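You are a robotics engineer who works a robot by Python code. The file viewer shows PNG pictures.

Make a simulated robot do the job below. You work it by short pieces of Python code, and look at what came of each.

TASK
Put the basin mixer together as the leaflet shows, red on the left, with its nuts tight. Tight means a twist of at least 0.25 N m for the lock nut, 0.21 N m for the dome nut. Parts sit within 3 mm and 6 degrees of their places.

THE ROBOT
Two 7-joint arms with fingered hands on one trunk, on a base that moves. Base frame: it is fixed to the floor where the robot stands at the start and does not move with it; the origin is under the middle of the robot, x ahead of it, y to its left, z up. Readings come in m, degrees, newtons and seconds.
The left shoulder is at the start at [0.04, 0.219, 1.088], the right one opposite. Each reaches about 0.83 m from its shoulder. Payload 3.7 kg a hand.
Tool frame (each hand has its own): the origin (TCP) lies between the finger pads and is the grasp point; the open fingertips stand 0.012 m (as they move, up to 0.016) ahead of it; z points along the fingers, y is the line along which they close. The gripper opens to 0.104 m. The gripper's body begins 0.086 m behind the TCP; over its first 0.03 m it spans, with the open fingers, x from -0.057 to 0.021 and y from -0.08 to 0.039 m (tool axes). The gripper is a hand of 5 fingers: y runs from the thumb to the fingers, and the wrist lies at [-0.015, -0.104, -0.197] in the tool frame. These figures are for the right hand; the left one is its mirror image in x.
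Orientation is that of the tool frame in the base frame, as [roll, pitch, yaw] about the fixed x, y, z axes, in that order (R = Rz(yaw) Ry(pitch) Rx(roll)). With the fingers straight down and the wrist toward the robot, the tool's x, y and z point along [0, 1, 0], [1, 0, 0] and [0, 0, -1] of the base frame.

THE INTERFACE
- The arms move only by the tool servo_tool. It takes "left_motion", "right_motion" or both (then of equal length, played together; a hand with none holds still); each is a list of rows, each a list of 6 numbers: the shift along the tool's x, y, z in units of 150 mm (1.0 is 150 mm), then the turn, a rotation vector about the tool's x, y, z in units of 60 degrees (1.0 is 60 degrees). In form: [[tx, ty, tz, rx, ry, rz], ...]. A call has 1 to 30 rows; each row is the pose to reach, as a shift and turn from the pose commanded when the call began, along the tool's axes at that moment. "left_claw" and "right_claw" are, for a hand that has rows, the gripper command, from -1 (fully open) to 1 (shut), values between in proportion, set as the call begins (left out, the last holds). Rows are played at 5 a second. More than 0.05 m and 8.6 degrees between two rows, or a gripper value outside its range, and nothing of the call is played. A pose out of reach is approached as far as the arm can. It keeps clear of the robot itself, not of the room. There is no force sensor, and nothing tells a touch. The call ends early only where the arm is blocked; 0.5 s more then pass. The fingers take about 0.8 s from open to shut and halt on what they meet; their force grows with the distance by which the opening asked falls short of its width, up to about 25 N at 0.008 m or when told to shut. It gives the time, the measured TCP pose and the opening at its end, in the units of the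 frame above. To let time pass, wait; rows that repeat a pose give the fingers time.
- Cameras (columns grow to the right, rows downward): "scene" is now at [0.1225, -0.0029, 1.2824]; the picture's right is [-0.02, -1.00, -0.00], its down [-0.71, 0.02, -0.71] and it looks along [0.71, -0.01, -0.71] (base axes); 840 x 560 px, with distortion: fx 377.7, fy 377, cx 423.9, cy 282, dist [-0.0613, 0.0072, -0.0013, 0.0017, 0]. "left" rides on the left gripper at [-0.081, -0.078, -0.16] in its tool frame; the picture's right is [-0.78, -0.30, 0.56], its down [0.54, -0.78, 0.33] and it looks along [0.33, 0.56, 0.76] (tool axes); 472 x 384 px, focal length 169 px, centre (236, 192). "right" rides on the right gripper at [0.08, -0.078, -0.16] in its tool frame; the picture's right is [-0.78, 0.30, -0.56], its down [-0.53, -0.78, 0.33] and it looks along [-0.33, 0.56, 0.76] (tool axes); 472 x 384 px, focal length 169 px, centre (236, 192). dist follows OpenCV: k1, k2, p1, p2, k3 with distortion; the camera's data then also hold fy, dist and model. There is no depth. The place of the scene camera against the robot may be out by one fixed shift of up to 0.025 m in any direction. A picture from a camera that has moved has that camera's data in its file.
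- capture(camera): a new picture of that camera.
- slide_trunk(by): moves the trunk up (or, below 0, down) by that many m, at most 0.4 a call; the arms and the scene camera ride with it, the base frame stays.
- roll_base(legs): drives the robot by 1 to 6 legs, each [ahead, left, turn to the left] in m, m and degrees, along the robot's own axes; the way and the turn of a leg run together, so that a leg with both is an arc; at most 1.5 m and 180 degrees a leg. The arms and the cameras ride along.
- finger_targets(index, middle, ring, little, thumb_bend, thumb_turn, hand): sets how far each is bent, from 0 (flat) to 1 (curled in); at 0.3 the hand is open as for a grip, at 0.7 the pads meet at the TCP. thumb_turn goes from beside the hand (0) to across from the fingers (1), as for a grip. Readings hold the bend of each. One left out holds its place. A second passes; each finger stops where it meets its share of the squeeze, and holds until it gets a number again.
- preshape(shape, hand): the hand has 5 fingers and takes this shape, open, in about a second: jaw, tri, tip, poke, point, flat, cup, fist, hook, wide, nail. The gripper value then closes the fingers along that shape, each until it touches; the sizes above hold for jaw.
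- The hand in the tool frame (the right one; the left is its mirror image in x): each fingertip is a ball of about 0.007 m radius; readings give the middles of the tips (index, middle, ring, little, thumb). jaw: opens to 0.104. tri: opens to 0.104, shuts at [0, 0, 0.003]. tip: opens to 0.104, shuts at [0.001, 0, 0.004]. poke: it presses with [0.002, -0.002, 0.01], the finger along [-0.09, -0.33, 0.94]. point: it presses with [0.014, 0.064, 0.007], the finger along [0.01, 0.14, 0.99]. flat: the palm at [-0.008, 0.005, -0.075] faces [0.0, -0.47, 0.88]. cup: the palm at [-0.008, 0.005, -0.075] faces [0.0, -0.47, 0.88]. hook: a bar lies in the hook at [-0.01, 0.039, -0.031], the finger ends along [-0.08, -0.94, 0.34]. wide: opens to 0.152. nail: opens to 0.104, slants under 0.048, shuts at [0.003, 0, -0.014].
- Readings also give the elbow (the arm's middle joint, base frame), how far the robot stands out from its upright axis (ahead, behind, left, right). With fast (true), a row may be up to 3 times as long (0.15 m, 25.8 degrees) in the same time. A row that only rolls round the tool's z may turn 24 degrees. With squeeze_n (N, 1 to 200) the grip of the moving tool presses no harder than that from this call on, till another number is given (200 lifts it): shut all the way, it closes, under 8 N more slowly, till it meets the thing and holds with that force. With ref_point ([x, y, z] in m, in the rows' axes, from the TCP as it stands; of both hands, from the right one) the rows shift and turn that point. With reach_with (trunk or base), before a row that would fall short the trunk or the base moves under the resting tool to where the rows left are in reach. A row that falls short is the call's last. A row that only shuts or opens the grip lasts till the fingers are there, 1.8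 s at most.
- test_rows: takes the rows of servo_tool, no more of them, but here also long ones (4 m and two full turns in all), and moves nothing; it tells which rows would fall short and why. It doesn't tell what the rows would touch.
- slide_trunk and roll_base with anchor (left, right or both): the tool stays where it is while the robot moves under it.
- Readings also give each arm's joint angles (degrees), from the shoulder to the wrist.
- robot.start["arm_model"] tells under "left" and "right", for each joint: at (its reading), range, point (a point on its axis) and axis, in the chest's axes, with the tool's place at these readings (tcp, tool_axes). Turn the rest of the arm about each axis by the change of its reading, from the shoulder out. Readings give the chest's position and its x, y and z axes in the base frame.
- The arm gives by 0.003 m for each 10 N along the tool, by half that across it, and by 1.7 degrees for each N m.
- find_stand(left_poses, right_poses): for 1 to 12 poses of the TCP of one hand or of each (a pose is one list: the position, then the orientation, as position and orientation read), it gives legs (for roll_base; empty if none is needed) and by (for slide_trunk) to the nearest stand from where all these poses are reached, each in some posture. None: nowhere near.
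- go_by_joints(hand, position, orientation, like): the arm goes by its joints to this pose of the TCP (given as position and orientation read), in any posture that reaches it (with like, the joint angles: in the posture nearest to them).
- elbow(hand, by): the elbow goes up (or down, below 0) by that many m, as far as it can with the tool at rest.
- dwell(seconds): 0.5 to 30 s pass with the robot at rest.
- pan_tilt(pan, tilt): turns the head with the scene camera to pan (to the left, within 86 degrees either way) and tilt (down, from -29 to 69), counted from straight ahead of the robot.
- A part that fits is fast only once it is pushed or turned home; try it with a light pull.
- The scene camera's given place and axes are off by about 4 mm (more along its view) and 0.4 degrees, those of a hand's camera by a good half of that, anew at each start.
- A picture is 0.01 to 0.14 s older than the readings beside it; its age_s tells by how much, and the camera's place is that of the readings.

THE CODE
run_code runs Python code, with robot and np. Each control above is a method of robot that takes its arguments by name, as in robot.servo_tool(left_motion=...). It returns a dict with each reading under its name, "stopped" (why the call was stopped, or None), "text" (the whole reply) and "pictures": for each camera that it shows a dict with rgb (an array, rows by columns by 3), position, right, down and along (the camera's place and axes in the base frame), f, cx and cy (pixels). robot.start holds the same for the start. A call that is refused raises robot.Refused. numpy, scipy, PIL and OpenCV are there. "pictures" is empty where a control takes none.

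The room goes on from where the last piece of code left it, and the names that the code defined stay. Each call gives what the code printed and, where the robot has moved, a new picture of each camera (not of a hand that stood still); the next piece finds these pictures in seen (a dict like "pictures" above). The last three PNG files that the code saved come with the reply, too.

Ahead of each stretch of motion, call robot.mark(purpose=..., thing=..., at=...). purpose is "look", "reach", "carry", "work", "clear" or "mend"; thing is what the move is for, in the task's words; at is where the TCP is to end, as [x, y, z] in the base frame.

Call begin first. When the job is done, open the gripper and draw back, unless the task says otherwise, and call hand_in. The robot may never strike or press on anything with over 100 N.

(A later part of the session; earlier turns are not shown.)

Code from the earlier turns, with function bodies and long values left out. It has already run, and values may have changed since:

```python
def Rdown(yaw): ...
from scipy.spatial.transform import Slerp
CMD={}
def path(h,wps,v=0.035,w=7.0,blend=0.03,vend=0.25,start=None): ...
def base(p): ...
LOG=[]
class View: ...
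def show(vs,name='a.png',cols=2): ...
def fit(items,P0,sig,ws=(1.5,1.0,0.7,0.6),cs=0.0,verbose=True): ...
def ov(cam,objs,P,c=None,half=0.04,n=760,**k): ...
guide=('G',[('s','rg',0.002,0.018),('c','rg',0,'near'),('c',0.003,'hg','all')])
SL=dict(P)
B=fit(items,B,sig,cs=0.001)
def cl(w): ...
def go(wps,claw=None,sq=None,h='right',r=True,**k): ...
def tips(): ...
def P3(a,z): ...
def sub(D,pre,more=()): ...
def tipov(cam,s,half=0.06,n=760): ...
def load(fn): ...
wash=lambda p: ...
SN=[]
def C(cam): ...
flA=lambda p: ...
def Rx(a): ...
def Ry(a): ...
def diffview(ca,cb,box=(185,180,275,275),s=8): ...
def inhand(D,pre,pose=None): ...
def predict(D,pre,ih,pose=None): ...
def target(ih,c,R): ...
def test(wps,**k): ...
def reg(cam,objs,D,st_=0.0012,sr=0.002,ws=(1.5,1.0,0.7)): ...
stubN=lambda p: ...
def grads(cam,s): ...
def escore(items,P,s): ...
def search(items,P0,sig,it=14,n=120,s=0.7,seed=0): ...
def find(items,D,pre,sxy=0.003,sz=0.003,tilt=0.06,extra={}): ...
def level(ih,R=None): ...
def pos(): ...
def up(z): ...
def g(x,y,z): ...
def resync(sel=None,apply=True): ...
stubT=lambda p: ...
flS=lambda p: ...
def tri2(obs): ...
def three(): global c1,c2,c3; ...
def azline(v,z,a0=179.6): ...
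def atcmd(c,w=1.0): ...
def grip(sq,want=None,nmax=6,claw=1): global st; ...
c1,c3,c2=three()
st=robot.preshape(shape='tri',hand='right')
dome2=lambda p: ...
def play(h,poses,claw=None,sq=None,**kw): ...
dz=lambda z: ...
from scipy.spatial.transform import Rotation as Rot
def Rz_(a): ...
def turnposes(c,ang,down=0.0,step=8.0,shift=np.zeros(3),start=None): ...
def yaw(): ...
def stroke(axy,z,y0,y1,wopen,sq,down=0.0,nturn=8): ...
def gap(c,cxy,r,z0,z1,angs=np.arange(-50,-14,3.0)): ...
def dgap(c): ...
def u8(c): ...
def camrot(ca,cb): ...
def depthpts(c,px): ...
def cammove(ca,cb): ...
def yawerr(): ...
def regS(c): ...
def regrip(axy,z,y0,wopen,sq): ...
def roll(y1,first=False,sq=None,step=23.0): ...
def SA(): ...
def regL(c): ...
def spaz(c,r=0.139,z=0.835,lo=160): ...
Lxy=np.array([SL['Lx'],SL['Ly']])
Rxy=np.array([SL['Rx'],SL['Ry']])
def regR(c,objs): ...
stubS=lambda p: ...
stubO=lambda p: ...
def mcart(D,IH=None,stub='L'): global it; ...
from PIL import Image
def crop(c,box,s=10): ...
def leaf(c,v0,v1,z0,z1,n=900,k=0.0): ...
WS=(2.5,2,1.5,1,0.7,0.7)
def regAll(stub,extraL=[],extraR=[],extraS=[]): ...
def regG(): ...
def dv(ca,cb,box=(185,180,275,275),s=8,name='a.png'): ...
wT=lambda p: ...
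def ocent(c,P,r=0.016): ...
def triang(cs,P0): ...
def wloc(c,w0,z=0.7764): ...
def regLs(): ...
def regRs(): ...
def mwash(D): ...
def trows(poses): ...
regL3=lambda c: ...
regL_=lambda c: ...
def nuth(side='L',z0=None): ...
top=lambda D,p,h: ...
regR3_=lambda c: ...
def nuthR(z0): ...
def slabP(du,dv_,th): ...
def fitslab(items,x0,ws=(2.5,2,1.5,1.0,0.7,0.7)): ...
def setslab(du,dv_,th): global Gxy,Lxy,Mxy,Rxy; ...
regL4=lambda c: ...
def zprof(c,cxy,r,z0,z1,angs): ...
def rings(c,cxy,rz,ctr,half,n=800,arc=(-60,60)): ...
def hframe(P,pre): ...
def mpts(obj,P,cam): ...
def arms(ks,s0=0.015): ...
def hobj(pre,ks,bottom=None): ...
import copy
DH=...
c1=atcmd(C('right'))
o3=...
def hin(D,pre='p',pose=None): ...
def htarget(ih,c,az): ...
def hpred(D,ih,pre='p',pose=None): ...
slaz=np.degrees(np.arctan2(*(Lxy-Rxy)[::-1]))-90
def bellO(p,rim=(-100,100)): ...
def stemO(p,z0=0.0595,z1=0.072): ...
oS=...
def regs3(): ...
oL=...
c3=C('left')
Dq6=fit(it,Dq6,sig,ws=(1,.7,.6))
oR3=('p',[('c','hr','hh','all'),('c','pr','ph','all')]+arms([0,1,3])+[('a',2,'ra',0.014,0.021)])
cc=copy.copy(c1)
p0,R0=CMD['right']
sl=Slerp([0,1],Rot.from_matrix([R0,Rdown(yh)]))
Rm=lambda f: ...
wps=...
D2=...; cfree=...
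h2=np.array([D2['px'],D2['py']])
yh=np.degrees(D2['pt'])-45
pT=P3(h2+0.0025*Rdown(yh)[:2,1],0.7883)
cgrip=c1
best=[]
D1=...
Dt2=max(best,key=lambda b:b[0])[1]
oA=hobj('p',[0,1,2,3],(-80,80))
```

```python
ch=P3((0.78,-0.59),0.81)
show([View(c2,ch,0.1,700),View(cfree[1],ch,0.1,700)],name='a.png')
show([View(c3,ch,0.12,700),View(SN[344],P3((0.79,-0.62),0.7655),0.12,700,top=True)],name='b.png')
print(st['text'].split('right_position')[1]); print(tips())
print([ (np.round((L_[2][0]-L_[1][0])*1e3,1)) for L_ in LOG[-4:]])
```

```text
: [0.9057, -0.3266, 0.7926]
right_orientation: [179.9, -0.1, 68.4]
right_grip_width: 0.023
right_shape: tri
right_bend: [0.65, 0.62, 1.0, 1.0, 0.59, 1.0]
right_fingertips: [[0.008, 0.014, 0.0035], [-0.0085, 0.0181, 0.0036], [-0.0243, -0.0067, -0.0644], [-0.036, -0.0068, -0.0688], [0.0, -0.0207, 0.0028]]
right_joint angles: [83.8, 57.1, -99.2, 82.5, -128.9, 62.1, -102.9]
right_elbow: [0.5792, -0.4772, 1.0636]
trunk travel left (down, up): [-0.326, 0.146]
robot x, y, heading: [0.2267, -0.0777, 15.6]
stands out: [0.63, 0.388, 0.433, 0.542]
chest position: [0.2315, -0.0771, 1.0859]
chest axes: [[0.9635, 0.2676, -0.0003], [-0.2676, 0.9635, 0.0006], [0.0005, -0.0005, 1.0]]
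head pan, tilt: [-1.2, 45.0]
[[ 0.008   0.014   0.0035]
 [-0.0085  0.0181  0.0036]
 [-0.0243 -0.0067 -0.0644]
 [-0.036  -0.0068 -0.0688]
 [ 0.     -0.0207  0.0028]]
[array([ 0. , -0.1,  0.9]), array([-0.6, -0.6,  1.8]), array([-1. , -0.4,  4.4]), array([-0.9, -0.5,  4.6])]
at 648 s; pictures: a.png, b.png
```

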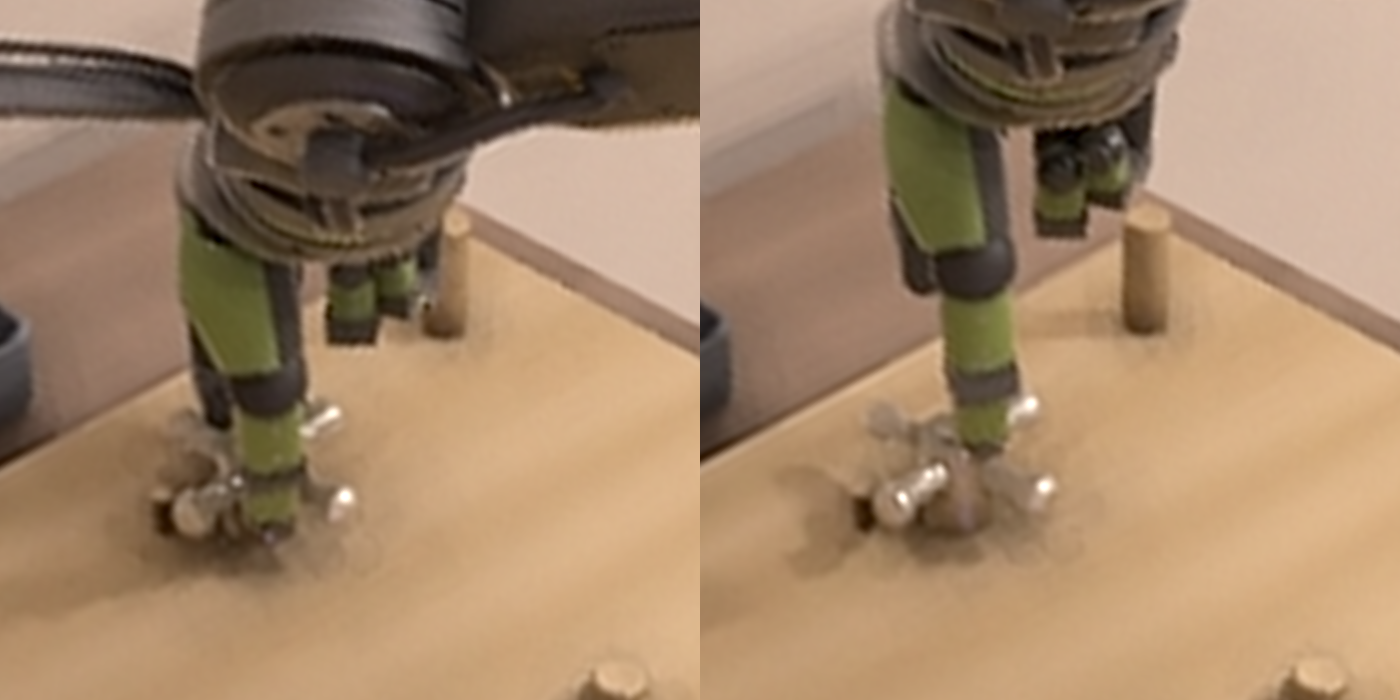

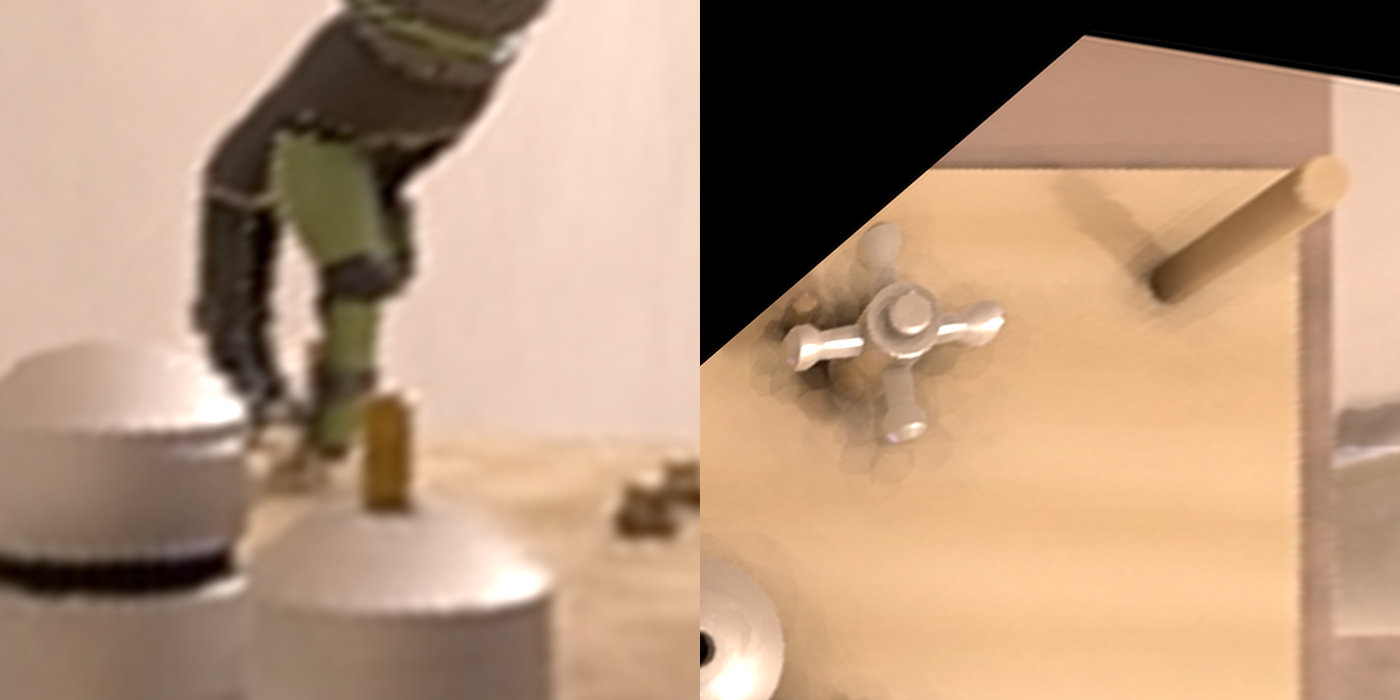

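```python
rc=[c for c in SN if c.p['cam']=='right'][-2:]
va,vb=[View(c,P3((0.75,-0.53),0.7655),0.16,800,top=True) for c in rc]
A=np.asarray(va.im).astype(np.float32); Bm=np.asarray(vb.im).astype(np.float32)
Image.fromarray(np.dstack([A[...,0],Bm[...,0],Bm[...,0]]).astype(np.uint8)).save('a.png')
print(rc[0].o,rc[1].o)
```

```text
[ 0.7696 -0.4468  0.9861] [ 0.7707 -0.446   0.9484]
at 648 s; pictures: a.png
```

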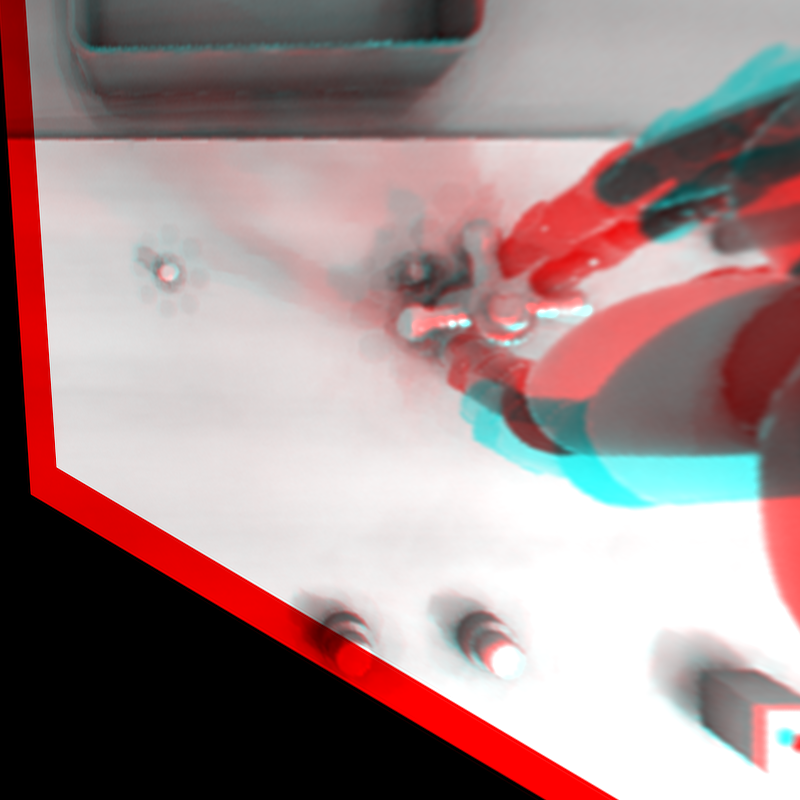

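```python
robot.mark(purpose='carry',thing='right cross handle',at=base(P3(Rxy,0.882)))
HI0=hin(Dt2)
go([(pos()+dz(0.012),None,0.005)]); print(tips()[[0,1,4]])
three(); atcmd(c1)
D0=hpred(Dt2,HI0)
best=[]
for s_ in range(3):
    D1=search([(c1,o3)],D0,dict(px=0.002,py=0.002,pz=0.0015,pt=0.05,pa=0.1,pb=0.1),seed=s_)
    D1=fit([(c1,o3)],D1,dict(px=0.002,py=0.002,pz=0.001,pt=0.03,pa=0.05,pb=0.05),ws=(1,0.7,0.6)); best.append((escore([(c1,o3)],D1,0.7),D1))
print([b[0] for b in best]); Dt3=max(best,key=lambda b:b[0])[1]; print(inhand(Dt3,'p'))
cc_=P3(h2,0.797)
show([ov(c1,[oA],Dt3,cc_,0.04,600),ov(c2,[oA],Dt3,cc_,0.04,600),ov(c3,[oA],Dt3,cc_,0.06,600)],cols=3)
dv(cgrip,c1,name='b.png',box=(185,180,275,270),s=8)
```

```text
right t 649.3 at [ 0.7857 -0.5572  0.8017] err mm [-0.9 -0.9  1.4] rot [ 0.02 -0.14 -0.17] w 0.0208 elb [ 0.427 -0.612  1.066] q [85, 58, -99, 83, -128, 63, -104]
[[ 0.008   0.014   0.0035]
 [-0.009   0.0184  0.0029]
 [ 0.     -0.0207  0.0028]]
px=781.8(0.4) py=-553.6(0.6) pz=778.7(0.8) pt=126.5(8.7) pa=12.9(13.4) pb=10.3(13.2) | med res 0.19 px
px=781.8(0.4) py=-553.5(0.6) pz=778.9(0.8) pt=126.8(8.7) pa=14.5(13.0) pb=10.1(13.1) | med res 0.19 px
px=781.5(0.4) py=-553.5(0.6) pz=778.4(0.8) pt=119.4(8.8) pa=24.9(12.8) pb=-0.7(13.2) | med res 0.19 px
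[np.float64(202.6088789953999), np.float64(203.35032239866155), np.float64(200.69061553453142)]
(array([-0.0006, -0.0055,  0.0214]), array([ 0.0167,  0.0055, -0.9998]))
at 649 s; pictures: scene, right, a.png, b.png
```

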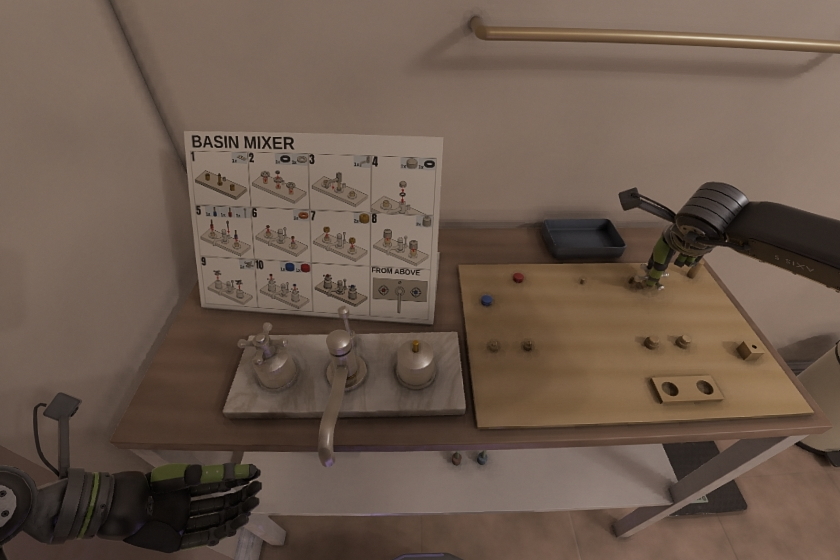

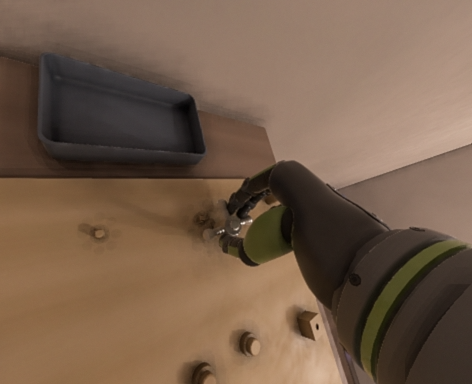

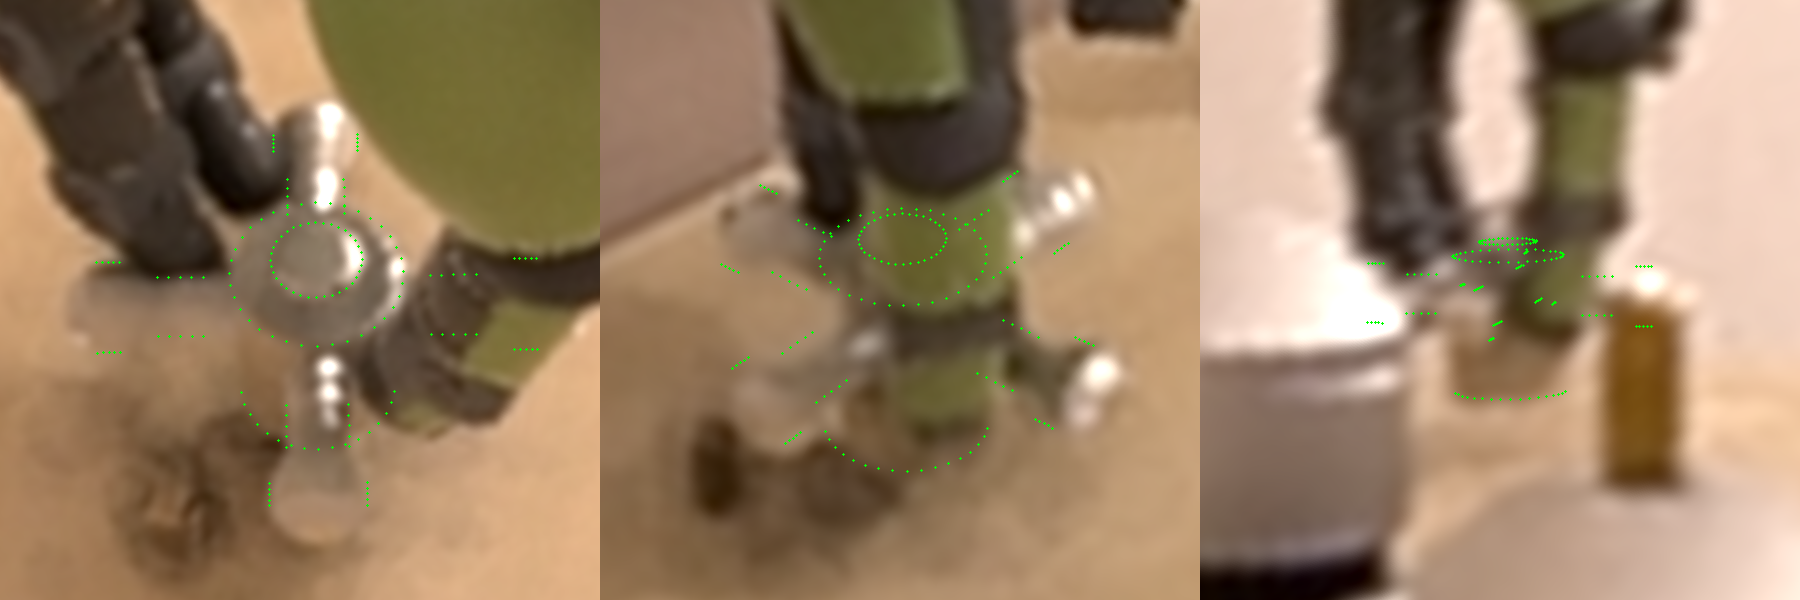

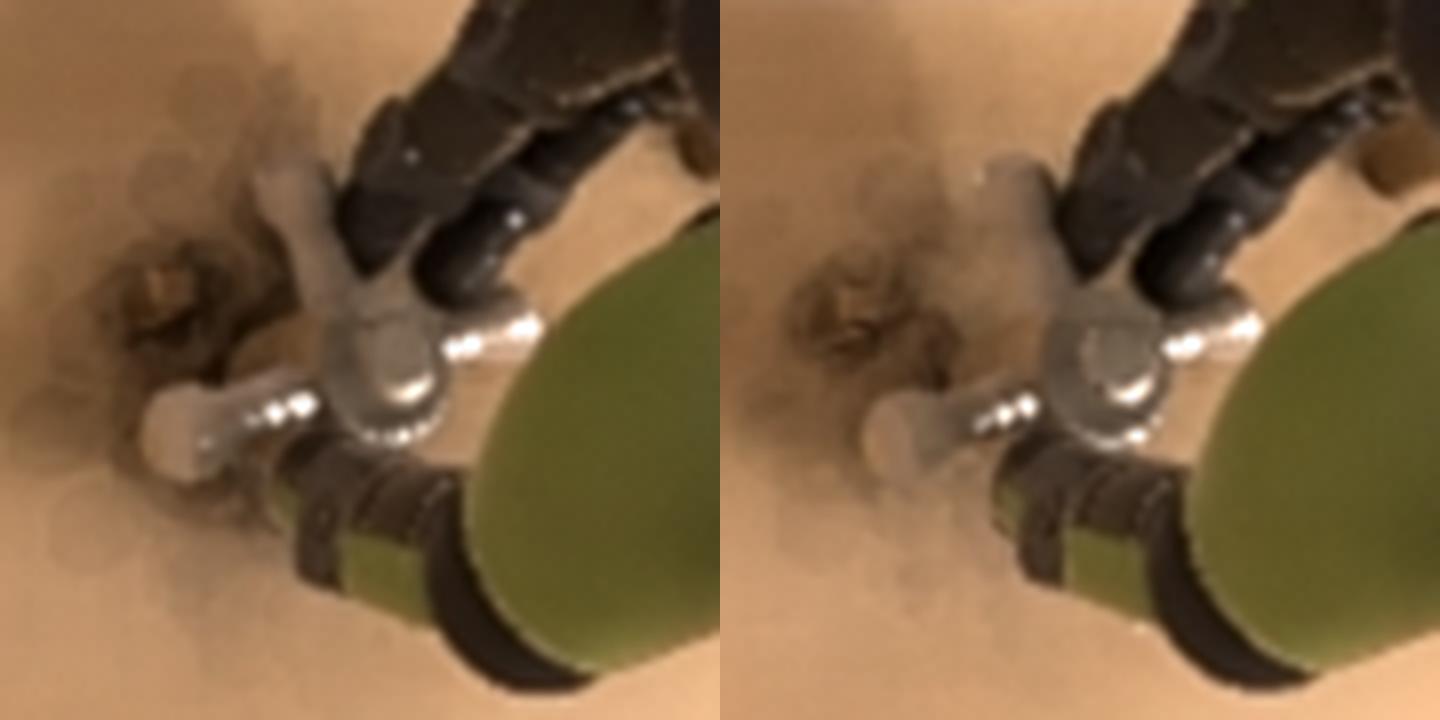

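```python
Dsr=fit([(cfree[0],stemO('R',0.06,0.072)),(cfree[1],stemO('R',0.06,0.072))],SL,dict(Rx=0.001,Ry=0.001)); Rst=np.array([Dsr['Rx'],Dsr['Ry']])
Dt3.update(pa=0.01,pb=0.005,pz=0.778); HI=hin(Dt3)
pT,RT=htarget(HI,P3(Rst+[0.0012,-0.0003],0.862),90+slaz)
p0,R0=CMD['right']; sl=Slerp([0,1],Rot.from_matrix([R0,RT])); Rm=lambda f:sl(f).as_matrix()
wps=[(p0+np.array([-0.004,0.01,0.04]),Rm(0.02),0.02),(P3((0.68,-0.31),0.895),Rm(0.55),0.035),(P3(pT[:2]+[0.006,-0.02],0.9),RT,0.035),(P3(pT[:2],0.893),RT,0.012),(pT,RT,0.008)]
ps=path('right',wps); print([(float(round(p[1],3)),float(round(p[2]-0.022,3))) for p,R in ps])
if test(wps):
    go(wps); print(tips()[[0,1,4]])
    regs3()
    dv(cgrip,c1,name='b.png',box=(185,180,275,270),s=8)
    Dp=hpred(Dt3,HI); cR=P3(Rst,0.865)
    show([ov(c3,[oA],Dp,cR,0.04,600),ov(c1,[oA],Dp,cR,0.04,600),ov(c2,[oA],Dp,cR,0.04,600)],cols=3,name='a.png')
```

```text
Rx=606.2(0.2) Ry=-123.7(0.2) | med res 0.10 px
[(-0.555, 0.783), (-0.552, 0.797), (-0.541, 0.814), (-0.518, 0.825), (-0.487, 0.832), (-0.456, 0.839), (-0.425, 0.846), (-0.393, 0.854), (-0.362, 0.861), (-0.331, 0.868), (-0.3, 0.872), (-0.268, 0.874), (-0.236, 0.875), (-0.205, 0.876), (-0.173, 0.877), (-0.146, 0.877), (-0.13, 0.874), (-0.122, 0.869), (-0.12, 0.864), (-0.12, 0.862)]
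20 every row is in reach
right t 654.3 at [ 0.6112 -0.1188  0.8838] err mm [ 0.3  1.1 -0.5] rot [-0.11  0.01 -0.54] w 0.0217 elb [ 0.521 -0.502  1.1  ] q [93, 31, -94, 120, -117, 60, -128]
[[ 0.008   0.014   0.0035]
 [-0.009   0.0184  0.0029]
 [ 0.     -0.0207  0.0028]]
reg right [-0.7 -0.   1.3  1.1  0.2 -2.9] med 0.38 n 169/191
reg left [-1.  -1.9 -0.  -0.2  1.  -1.2] med 0.25 n 112/126
reg scene [-1.2 -0.3  0.1  0.5  1.5 -1.8] med 0.21 n 110/123
at 654 s; pictures: scene, right, b.png, a.png
```

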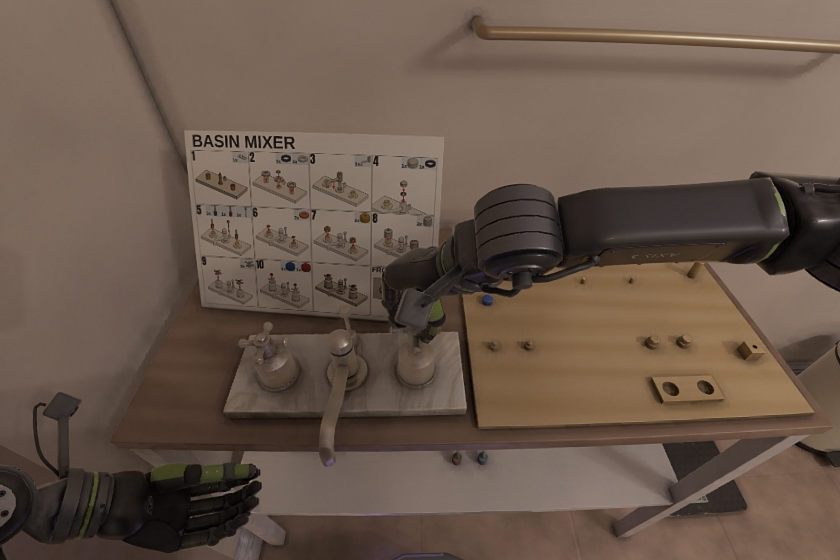

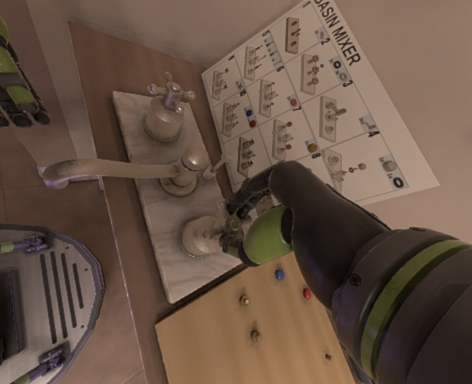

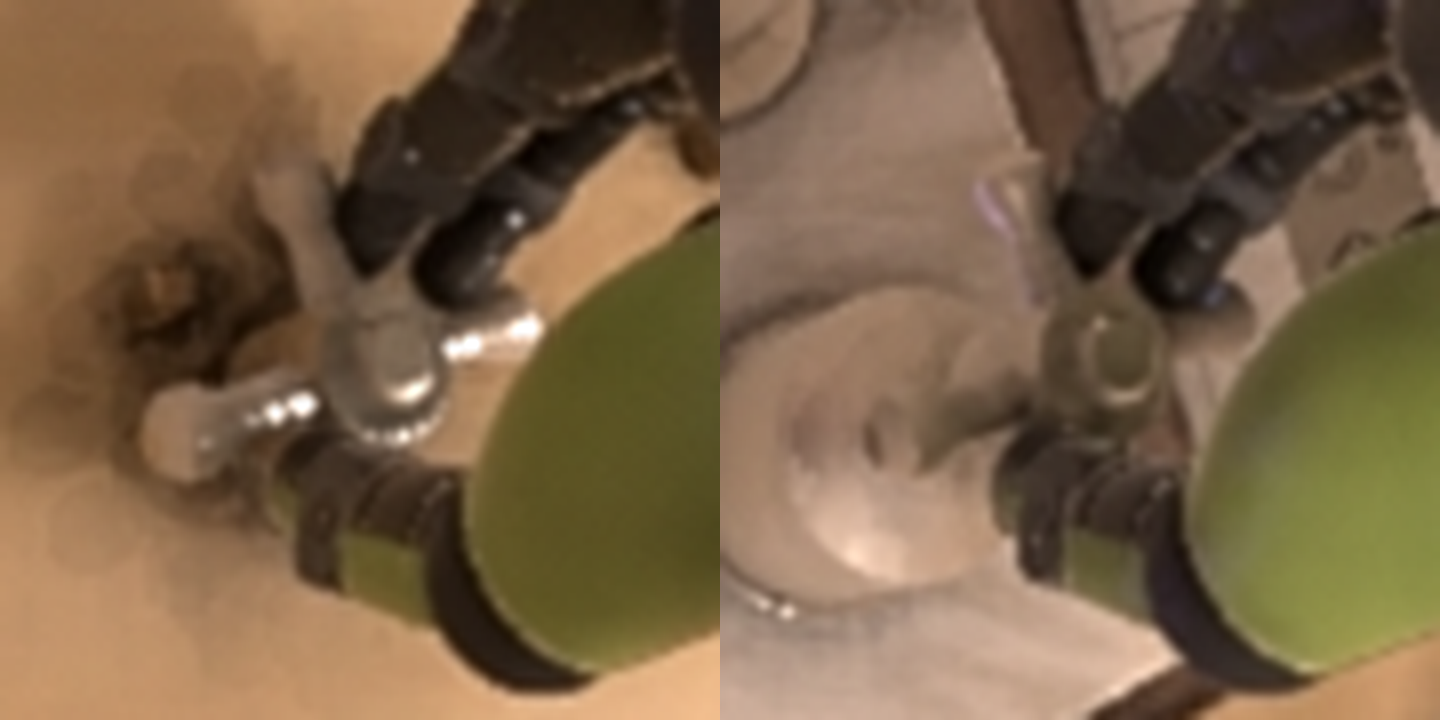

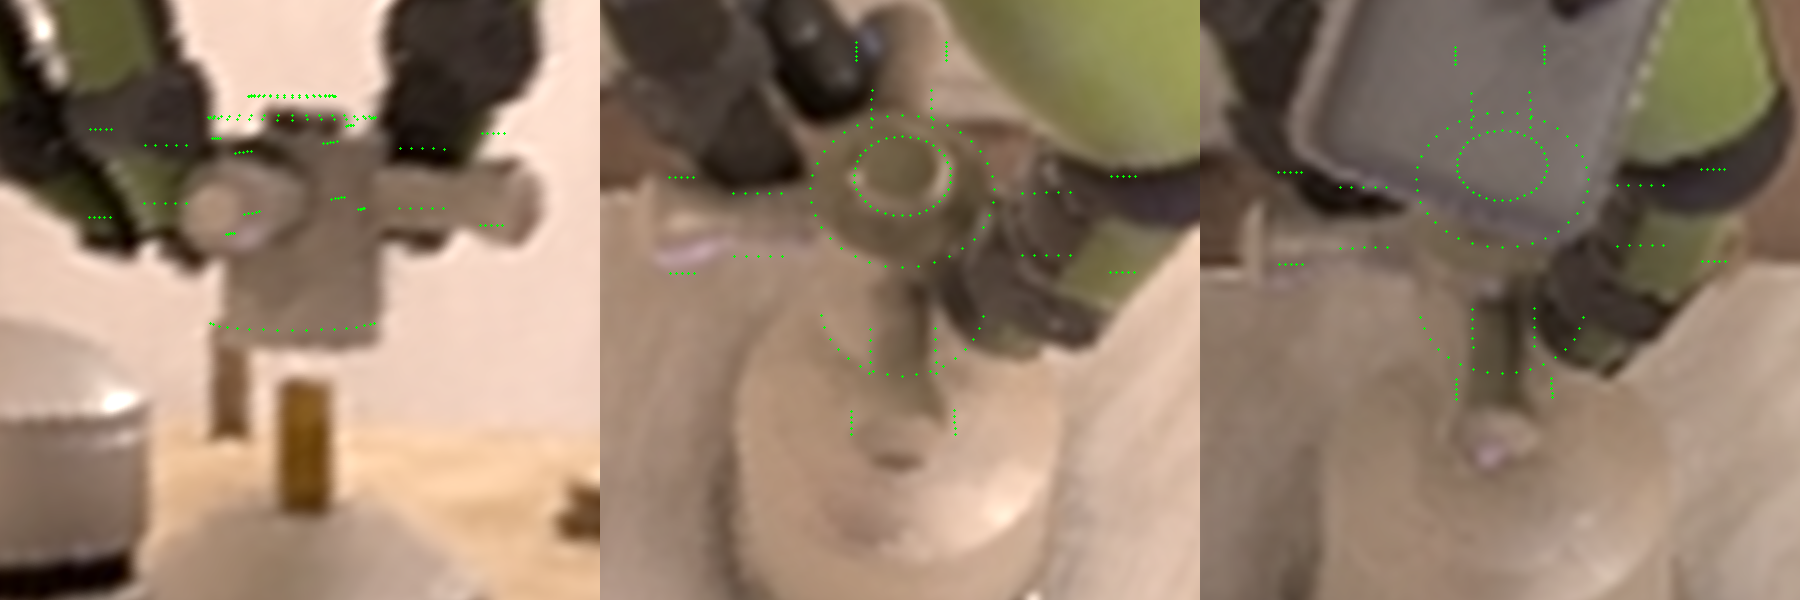

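```python
oLr=('p',[('c','hr0',0,(-60,70)),('s','hr',0.002,0.010),('c','hr','hh',(20,80)),('s','pr','hh+0.0005','ph-0.0003'),('a',1,'ra',0.014,0.02),('a',1,'rk',0.026,0.029)])
oRr=('p',[('c','hr','hh',(-120,200)),('c','pr','ph','all'),('a',1,'ra',0.015,0.021),('a',0,'ra',0.013,0.021),('a',0,'rk',0.026,0.029),('a',3,'rk',0.026,0.029)])
oSr=('p',[('a',0,'rk',0.026,0.029),('a',0,'ra',0.014,0.021),('a',1,'rk',0.026,0.029),('a',1,'ra',0.016,0.021)])
it=[(c3,oLr),(c1,oRr),(c2,oSr)]
D0={**Dp,'hr0':0.0108,'pz':Dp['pz']-0.0025,'px':Dp['px']-0.001,'ph':0.031,'hh':0.0278}
sig=dict(px=0.001,py=0.001,pz=0.001,pt=0.03,pa=0.03,pb=0.03)
Dq=search(it,D0,sig); Dq=fit(it,Dq,{**sig,'hr0':0.0005,'hr':0.0003,'hh':0.0003,'ph':0.0005},ws=(1,.7,.6))
Dst=fit([(c3,stemO('R',0.06,0.072)),(cfree[1],stemO('R',0.06,0.072))],{**SL,'Rx':Rst[0],'Ry':Rst[1]},dict(Rx=0.001,Ry=0.001))
DD={**Dq,**Dst}
show([ov(c3,[oLr,stemO('R')],DD,cR,0.04,600),ov(c1,[oRr,bellO('R'),flS('R')],DD,cR,0.04,600),ov(c2,[oSr,bellO('R')],DD,cR,0.04,600)],cols=3,name='a.png')
```

```text
px=607.4(0.2) py=-123.2(0.3) pz=859.2(0.2) pt=1577.3(6.7) pa=4.9(10.4) pb=-17.0(11.4) hr0=10.9(0.5) hr=11.4(0.1) hh=27.7(0.2) ph=31.8(0.3) | med res 0.20 px
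Rx=605.6(0.2) Ry=-123.7(0.2) | med res 0.07 px
at 654 s; pictures: a.png
```

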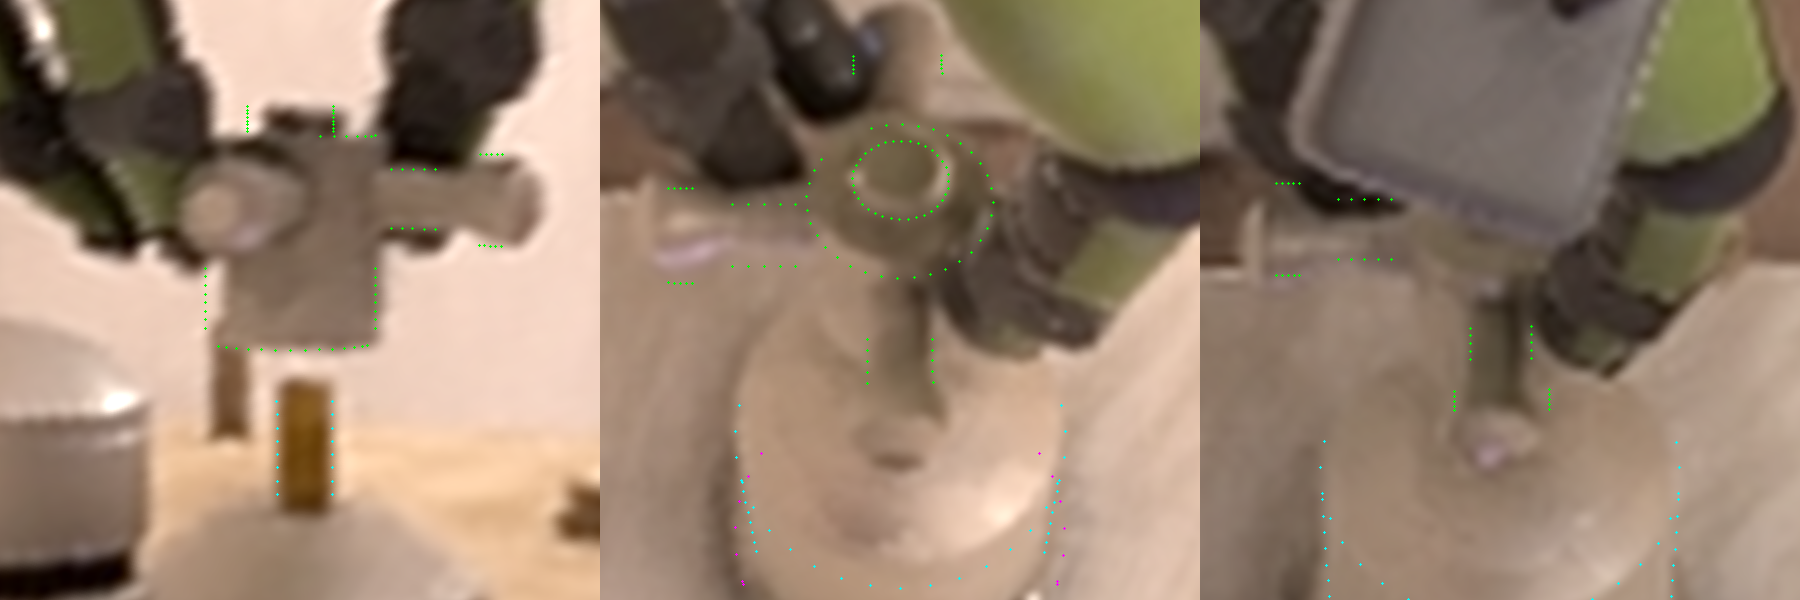

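```python
Dq={**Dq,'px':Dst['Rx']+0.0003,'py':Dst['Ry'],'pa':0,'pb':-0.012,'hr':0.0108}; HI=hin(Dq); cb3=c3
pT=pos()+np.array([-0.0003,0.0001,-0.0105])
robot.mark(purpose='carry',thing='right cross handle',at=base(pT))
go([(pT,None,0.002)]); print(tips()[[0,1,4]])
regs3()
Dp=hpred(Dq,HI)
sig=dict(px=0.001,py=0.0003,pz=0.002,pa=0.02)
Dq3=fit([(c3,oLr)],Dp,sig,ws=(2.5,1.5,1,.7,.6)); cR=P3(Rst,0.858)
show([ov(c3,[oLr],Dq3,cR,0.04,700),ov(c1,[oRr],Dq3,cR,0.04,700)],name='a.png')
```

```text
right t 655.9 at [ 0.6108 -0.1201  0.874 ] err mm [ 0.2 -0.3  0.2] rot [-0.18  0.08 -0.54] w 0.0225 elb [ 0.524 -0.499  1.097] q [92, 30, -95, 120, -119, 60, -127]
[[ 0.0073  0.0135  0.0035]
 [-0.009   0.0184  0.0029]
 [ 0.     -0.0207  0.0028]]
reg right [-1.  -1.3 -0.6 -1.8  1.1 -1.2] med 0.32 n 170/191
reg left [-0.3 -1.4  0.1  0.5 -0.3 -2.3] med 0.25 n 110/126
reg scene [-1.3 -0.3  0.2  1.1  1.5 -2.5] med 0.22 n 109/123
px=606.2(0.2) py=-123.6(0.3) pz=849.8(0.2) pa=7.2(8.1) | med res 0.18 px
at 656 s; pictures: scene, right, a.png
```

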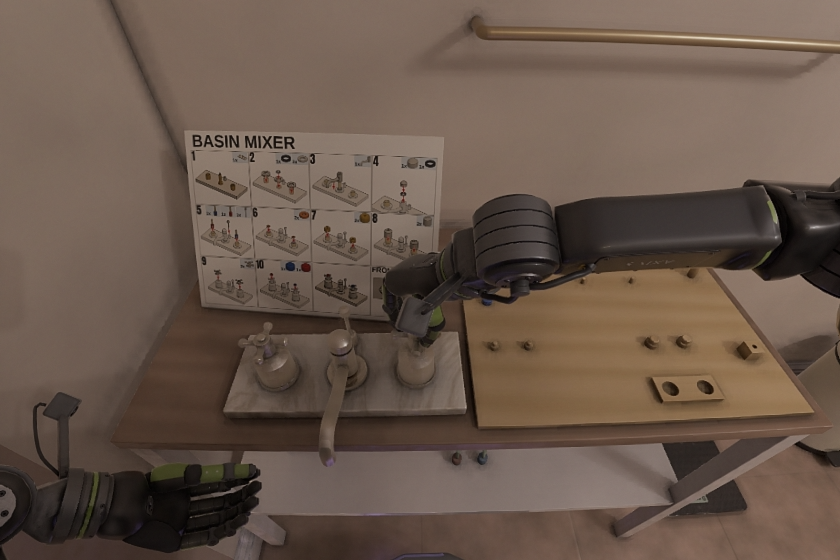

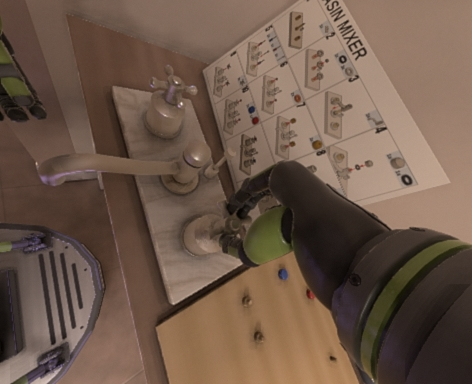

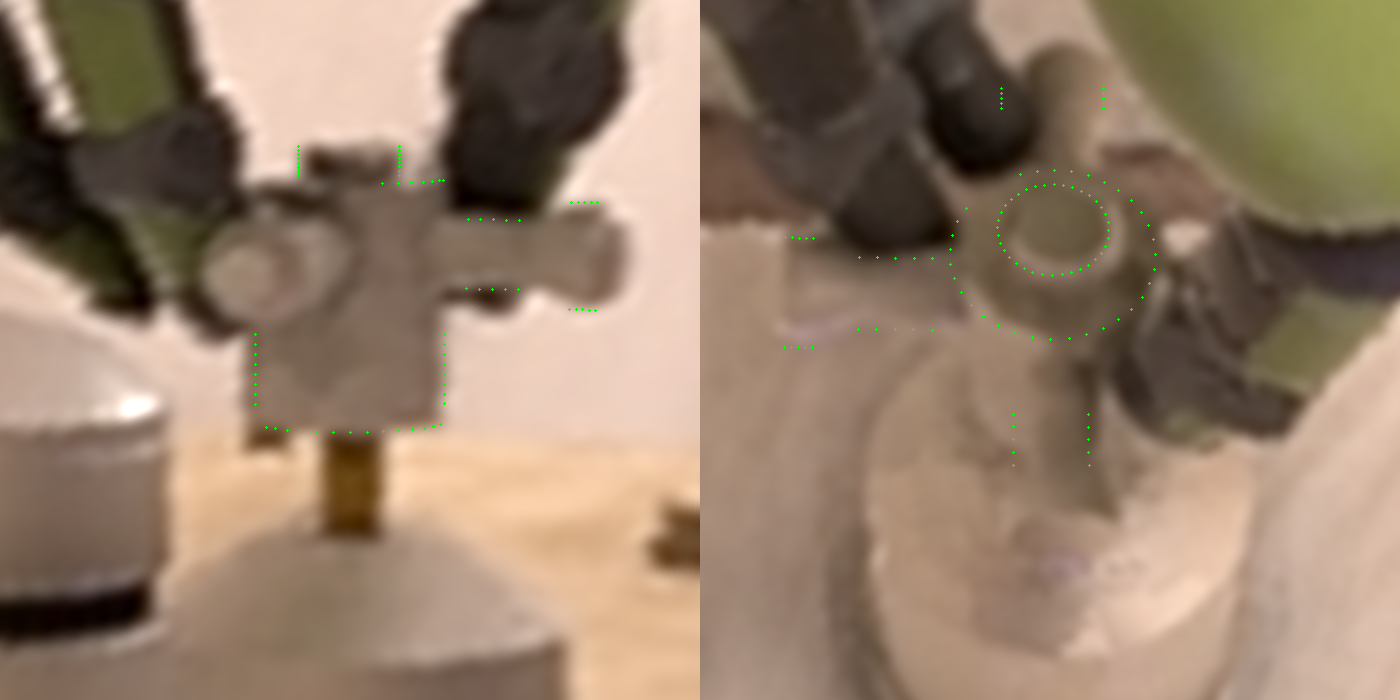

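```python
pT=pos()+np.array([0,0.0003,-0.0158])
robot.mark(purpose='carry',thing='right cross handle',at=base(pT))
go([(pT,None,0.003)]); print(tips()[[0,1,4]])
regs3()
Dp={**Dq3,'pz':0.8387}
Dq4=fit([(c3,oLr)],Dp,sig,ws=(2.5,1.5,1,.7,.6)); cR=P3(Rst,0.85)
D1=search([(c1,oRr)],{**Dq4,'pa':0,'pb':0},dict(px=0.001,py=0.001,pt=0.04)); D1=fit([(c1,oRr)],D1,dict(px=0.001,py=0.001,pt=0.03),ws=(1,.7,.6)); print('az',np.degrees(D1['pt'])-90-slaz)
show([ov(c3,[oLr],Dq4,cR,0.04,700),ov(c1,[oRr],D1,P3(Rst,0.858),0.04,700,top=True)],name='a.png')
```

```text
right t 657.4 at [ 0.6104 -0.1193  0.8612] err mm [-0.1  0.2  3.2] rot [ 0.03 -0.13 -0.34] w 0.0228 elb [ 0.527 -0.496  1.084] q [90, 30, -96, 120, -122, 59, -127]
[[ 0.0073  0.0135  0.0035]
 [-0.0089  0.0183  0.0044]
 [ 0.0003 -0.021   0.0021]]
reg right [ 0.2 -0.4  0.3 -0.5 -0.6 -1.2] med 0.31 n 162/191
reg left [-0.4 -1.4  0.1  0.2 -0.1 -1.7] med 0.29 n 111/126
reg scene [-1.5 -0.4  0.5  1.1  1.5 -2.9] med 0.22 n 110/123
px=606.2(0.2) py=-123.6(0.3) pz=838.8(0.2) pa=3.4(8.2) | med res 0.19 px
px=606.8(0.1) py=-123.7(0.1) pt=1586.0(6.7) | med res 0.24 px
az 0.7370438779246911
at 657 s; pictures: scene, right, a.png
```

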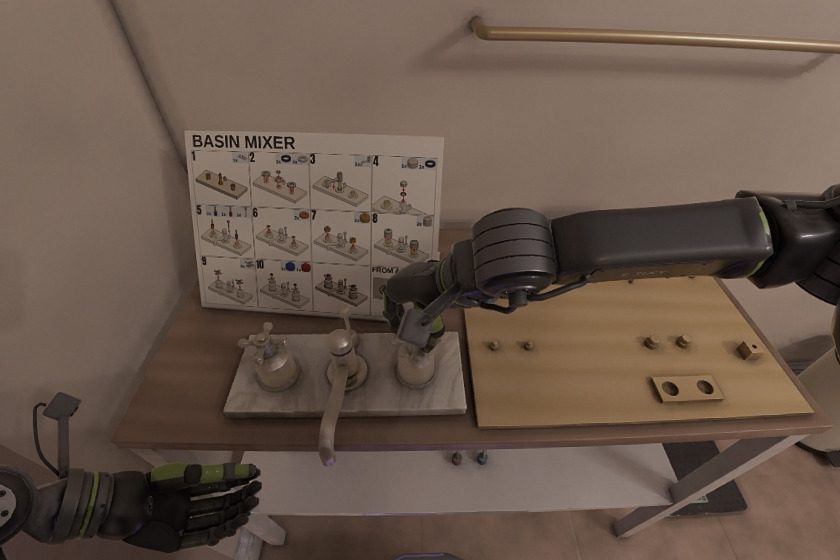

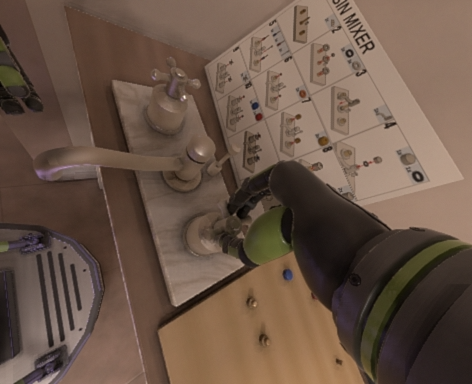

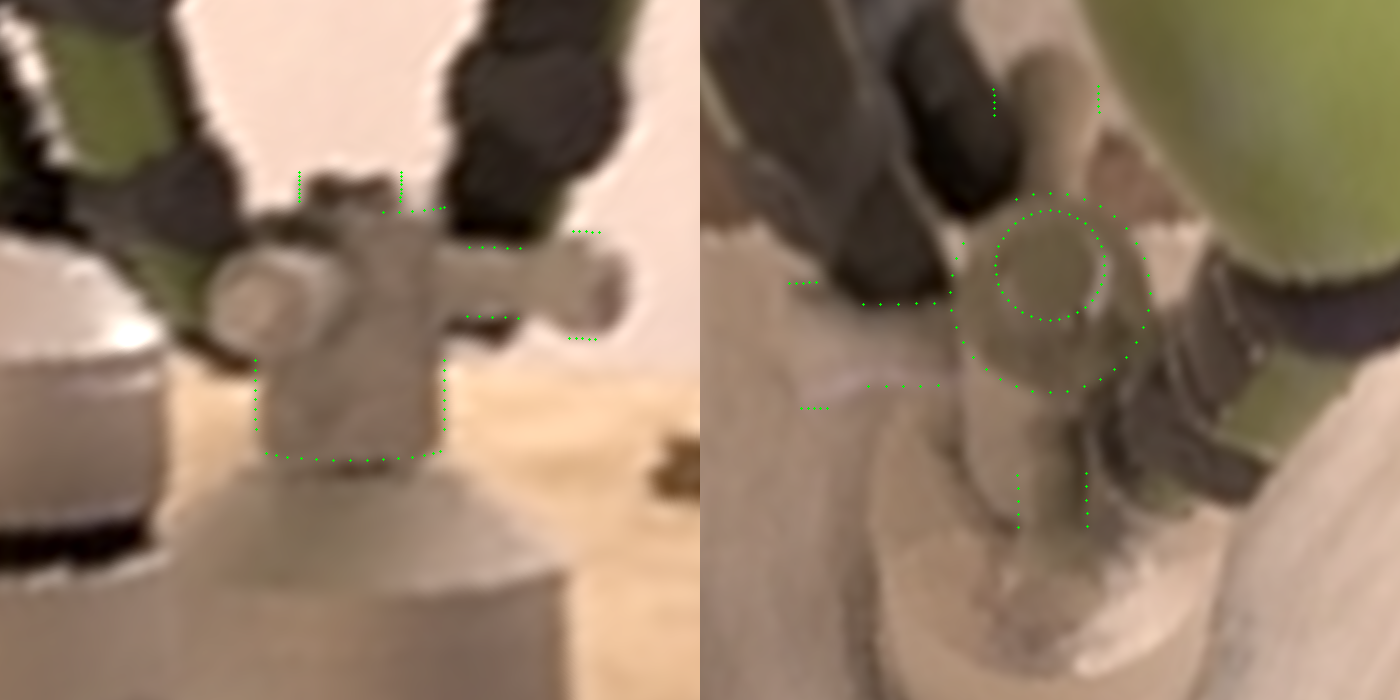

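```python
robot.mark(purpose='clear',thing='right cross handle',at=base(P3(pos()[:2],0.9)))
go([(pos()+dz(0.004),None,0.004)],claw=cl(0.060)); assert st['right_grip_width']>0.05
kr=np.array([B['kr_x'],B['kr_y']]); yk=10
pT=P3(kr,0.81)
wps=[(pos()+dz(0.038),None,0.02),(P3((0.635,-0.17),0.905),Rdown(38)),(P3(kr+[-0.02,0.0],0.86),Rdown(yk+2),0.035),(pT,Rdown(yk),0.02)]
if test(wps+[(P3(kr,0.76),None)]):
    robot.mark(purpose='reach',thing='red cap',at=base(pT))
    go(wps)
    st=robot.preshape(shape='nail',hand='right'); print(tips())
    three(); atcmd(c1)
    kO=('k',[('c','kr','kh',(100,260)),('c','kr',0,(-75,75))])
    Dk=dict(kx=kr[0],ky=kr[1],kz=0.7655,kr=0.0099,kh=0.0073)
    Dk=find([(c1,kO)],Dk,'k',sxy=0.003,sz=0.0003,tilt=0,extra=dict(kr=0.0005,kh=0.001))
    show([ov(c1,[kO],Dk,P3(kr,0.77),0.03,600),View(c2,P3(kr,0.77),0.06,600),View(c3,P3(kr,0.79),0.08,600)],cols=3)
```

```text
right t 658.3 at [ 0.6108 -0.1192  0.8614] err mm [ 0.2  0.3 -0.6] rot [-0.11  0.01 -0.44] w 0.0514 elb [ 0.526 -0.499  1.085] q [90, 30, -96, 120, -121, 59, -127]
16 every row is in reach
right t 661.9 at [ 0.8139 -0.3192  0.8103] err mm [ 0.8 -0.6  0.3] rot [-0.03  0.2  -0.1 ] w 0.0596 elb [ 0.497 -0.541  1.071] q [86, 40, -99, 85, -119, 50, -132]
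[[ 0.0007  0.0594  0.0018]
 [-0.0091 -0.003  -0.0447]
 [-0.025  -0.0069 -0.0556]
 [-0.0373 -0.0087 -0.0631]
 [ 0.0006 -0.0598  0.0027]]
kx=812.9(0.3) ky=-317.6(0.2) kz=765.5(0.3) kr=10.0(0.2) kh=7.4(0.8) | med res 0.07 px
at 663 s; pictures: scene, right, a.png
```

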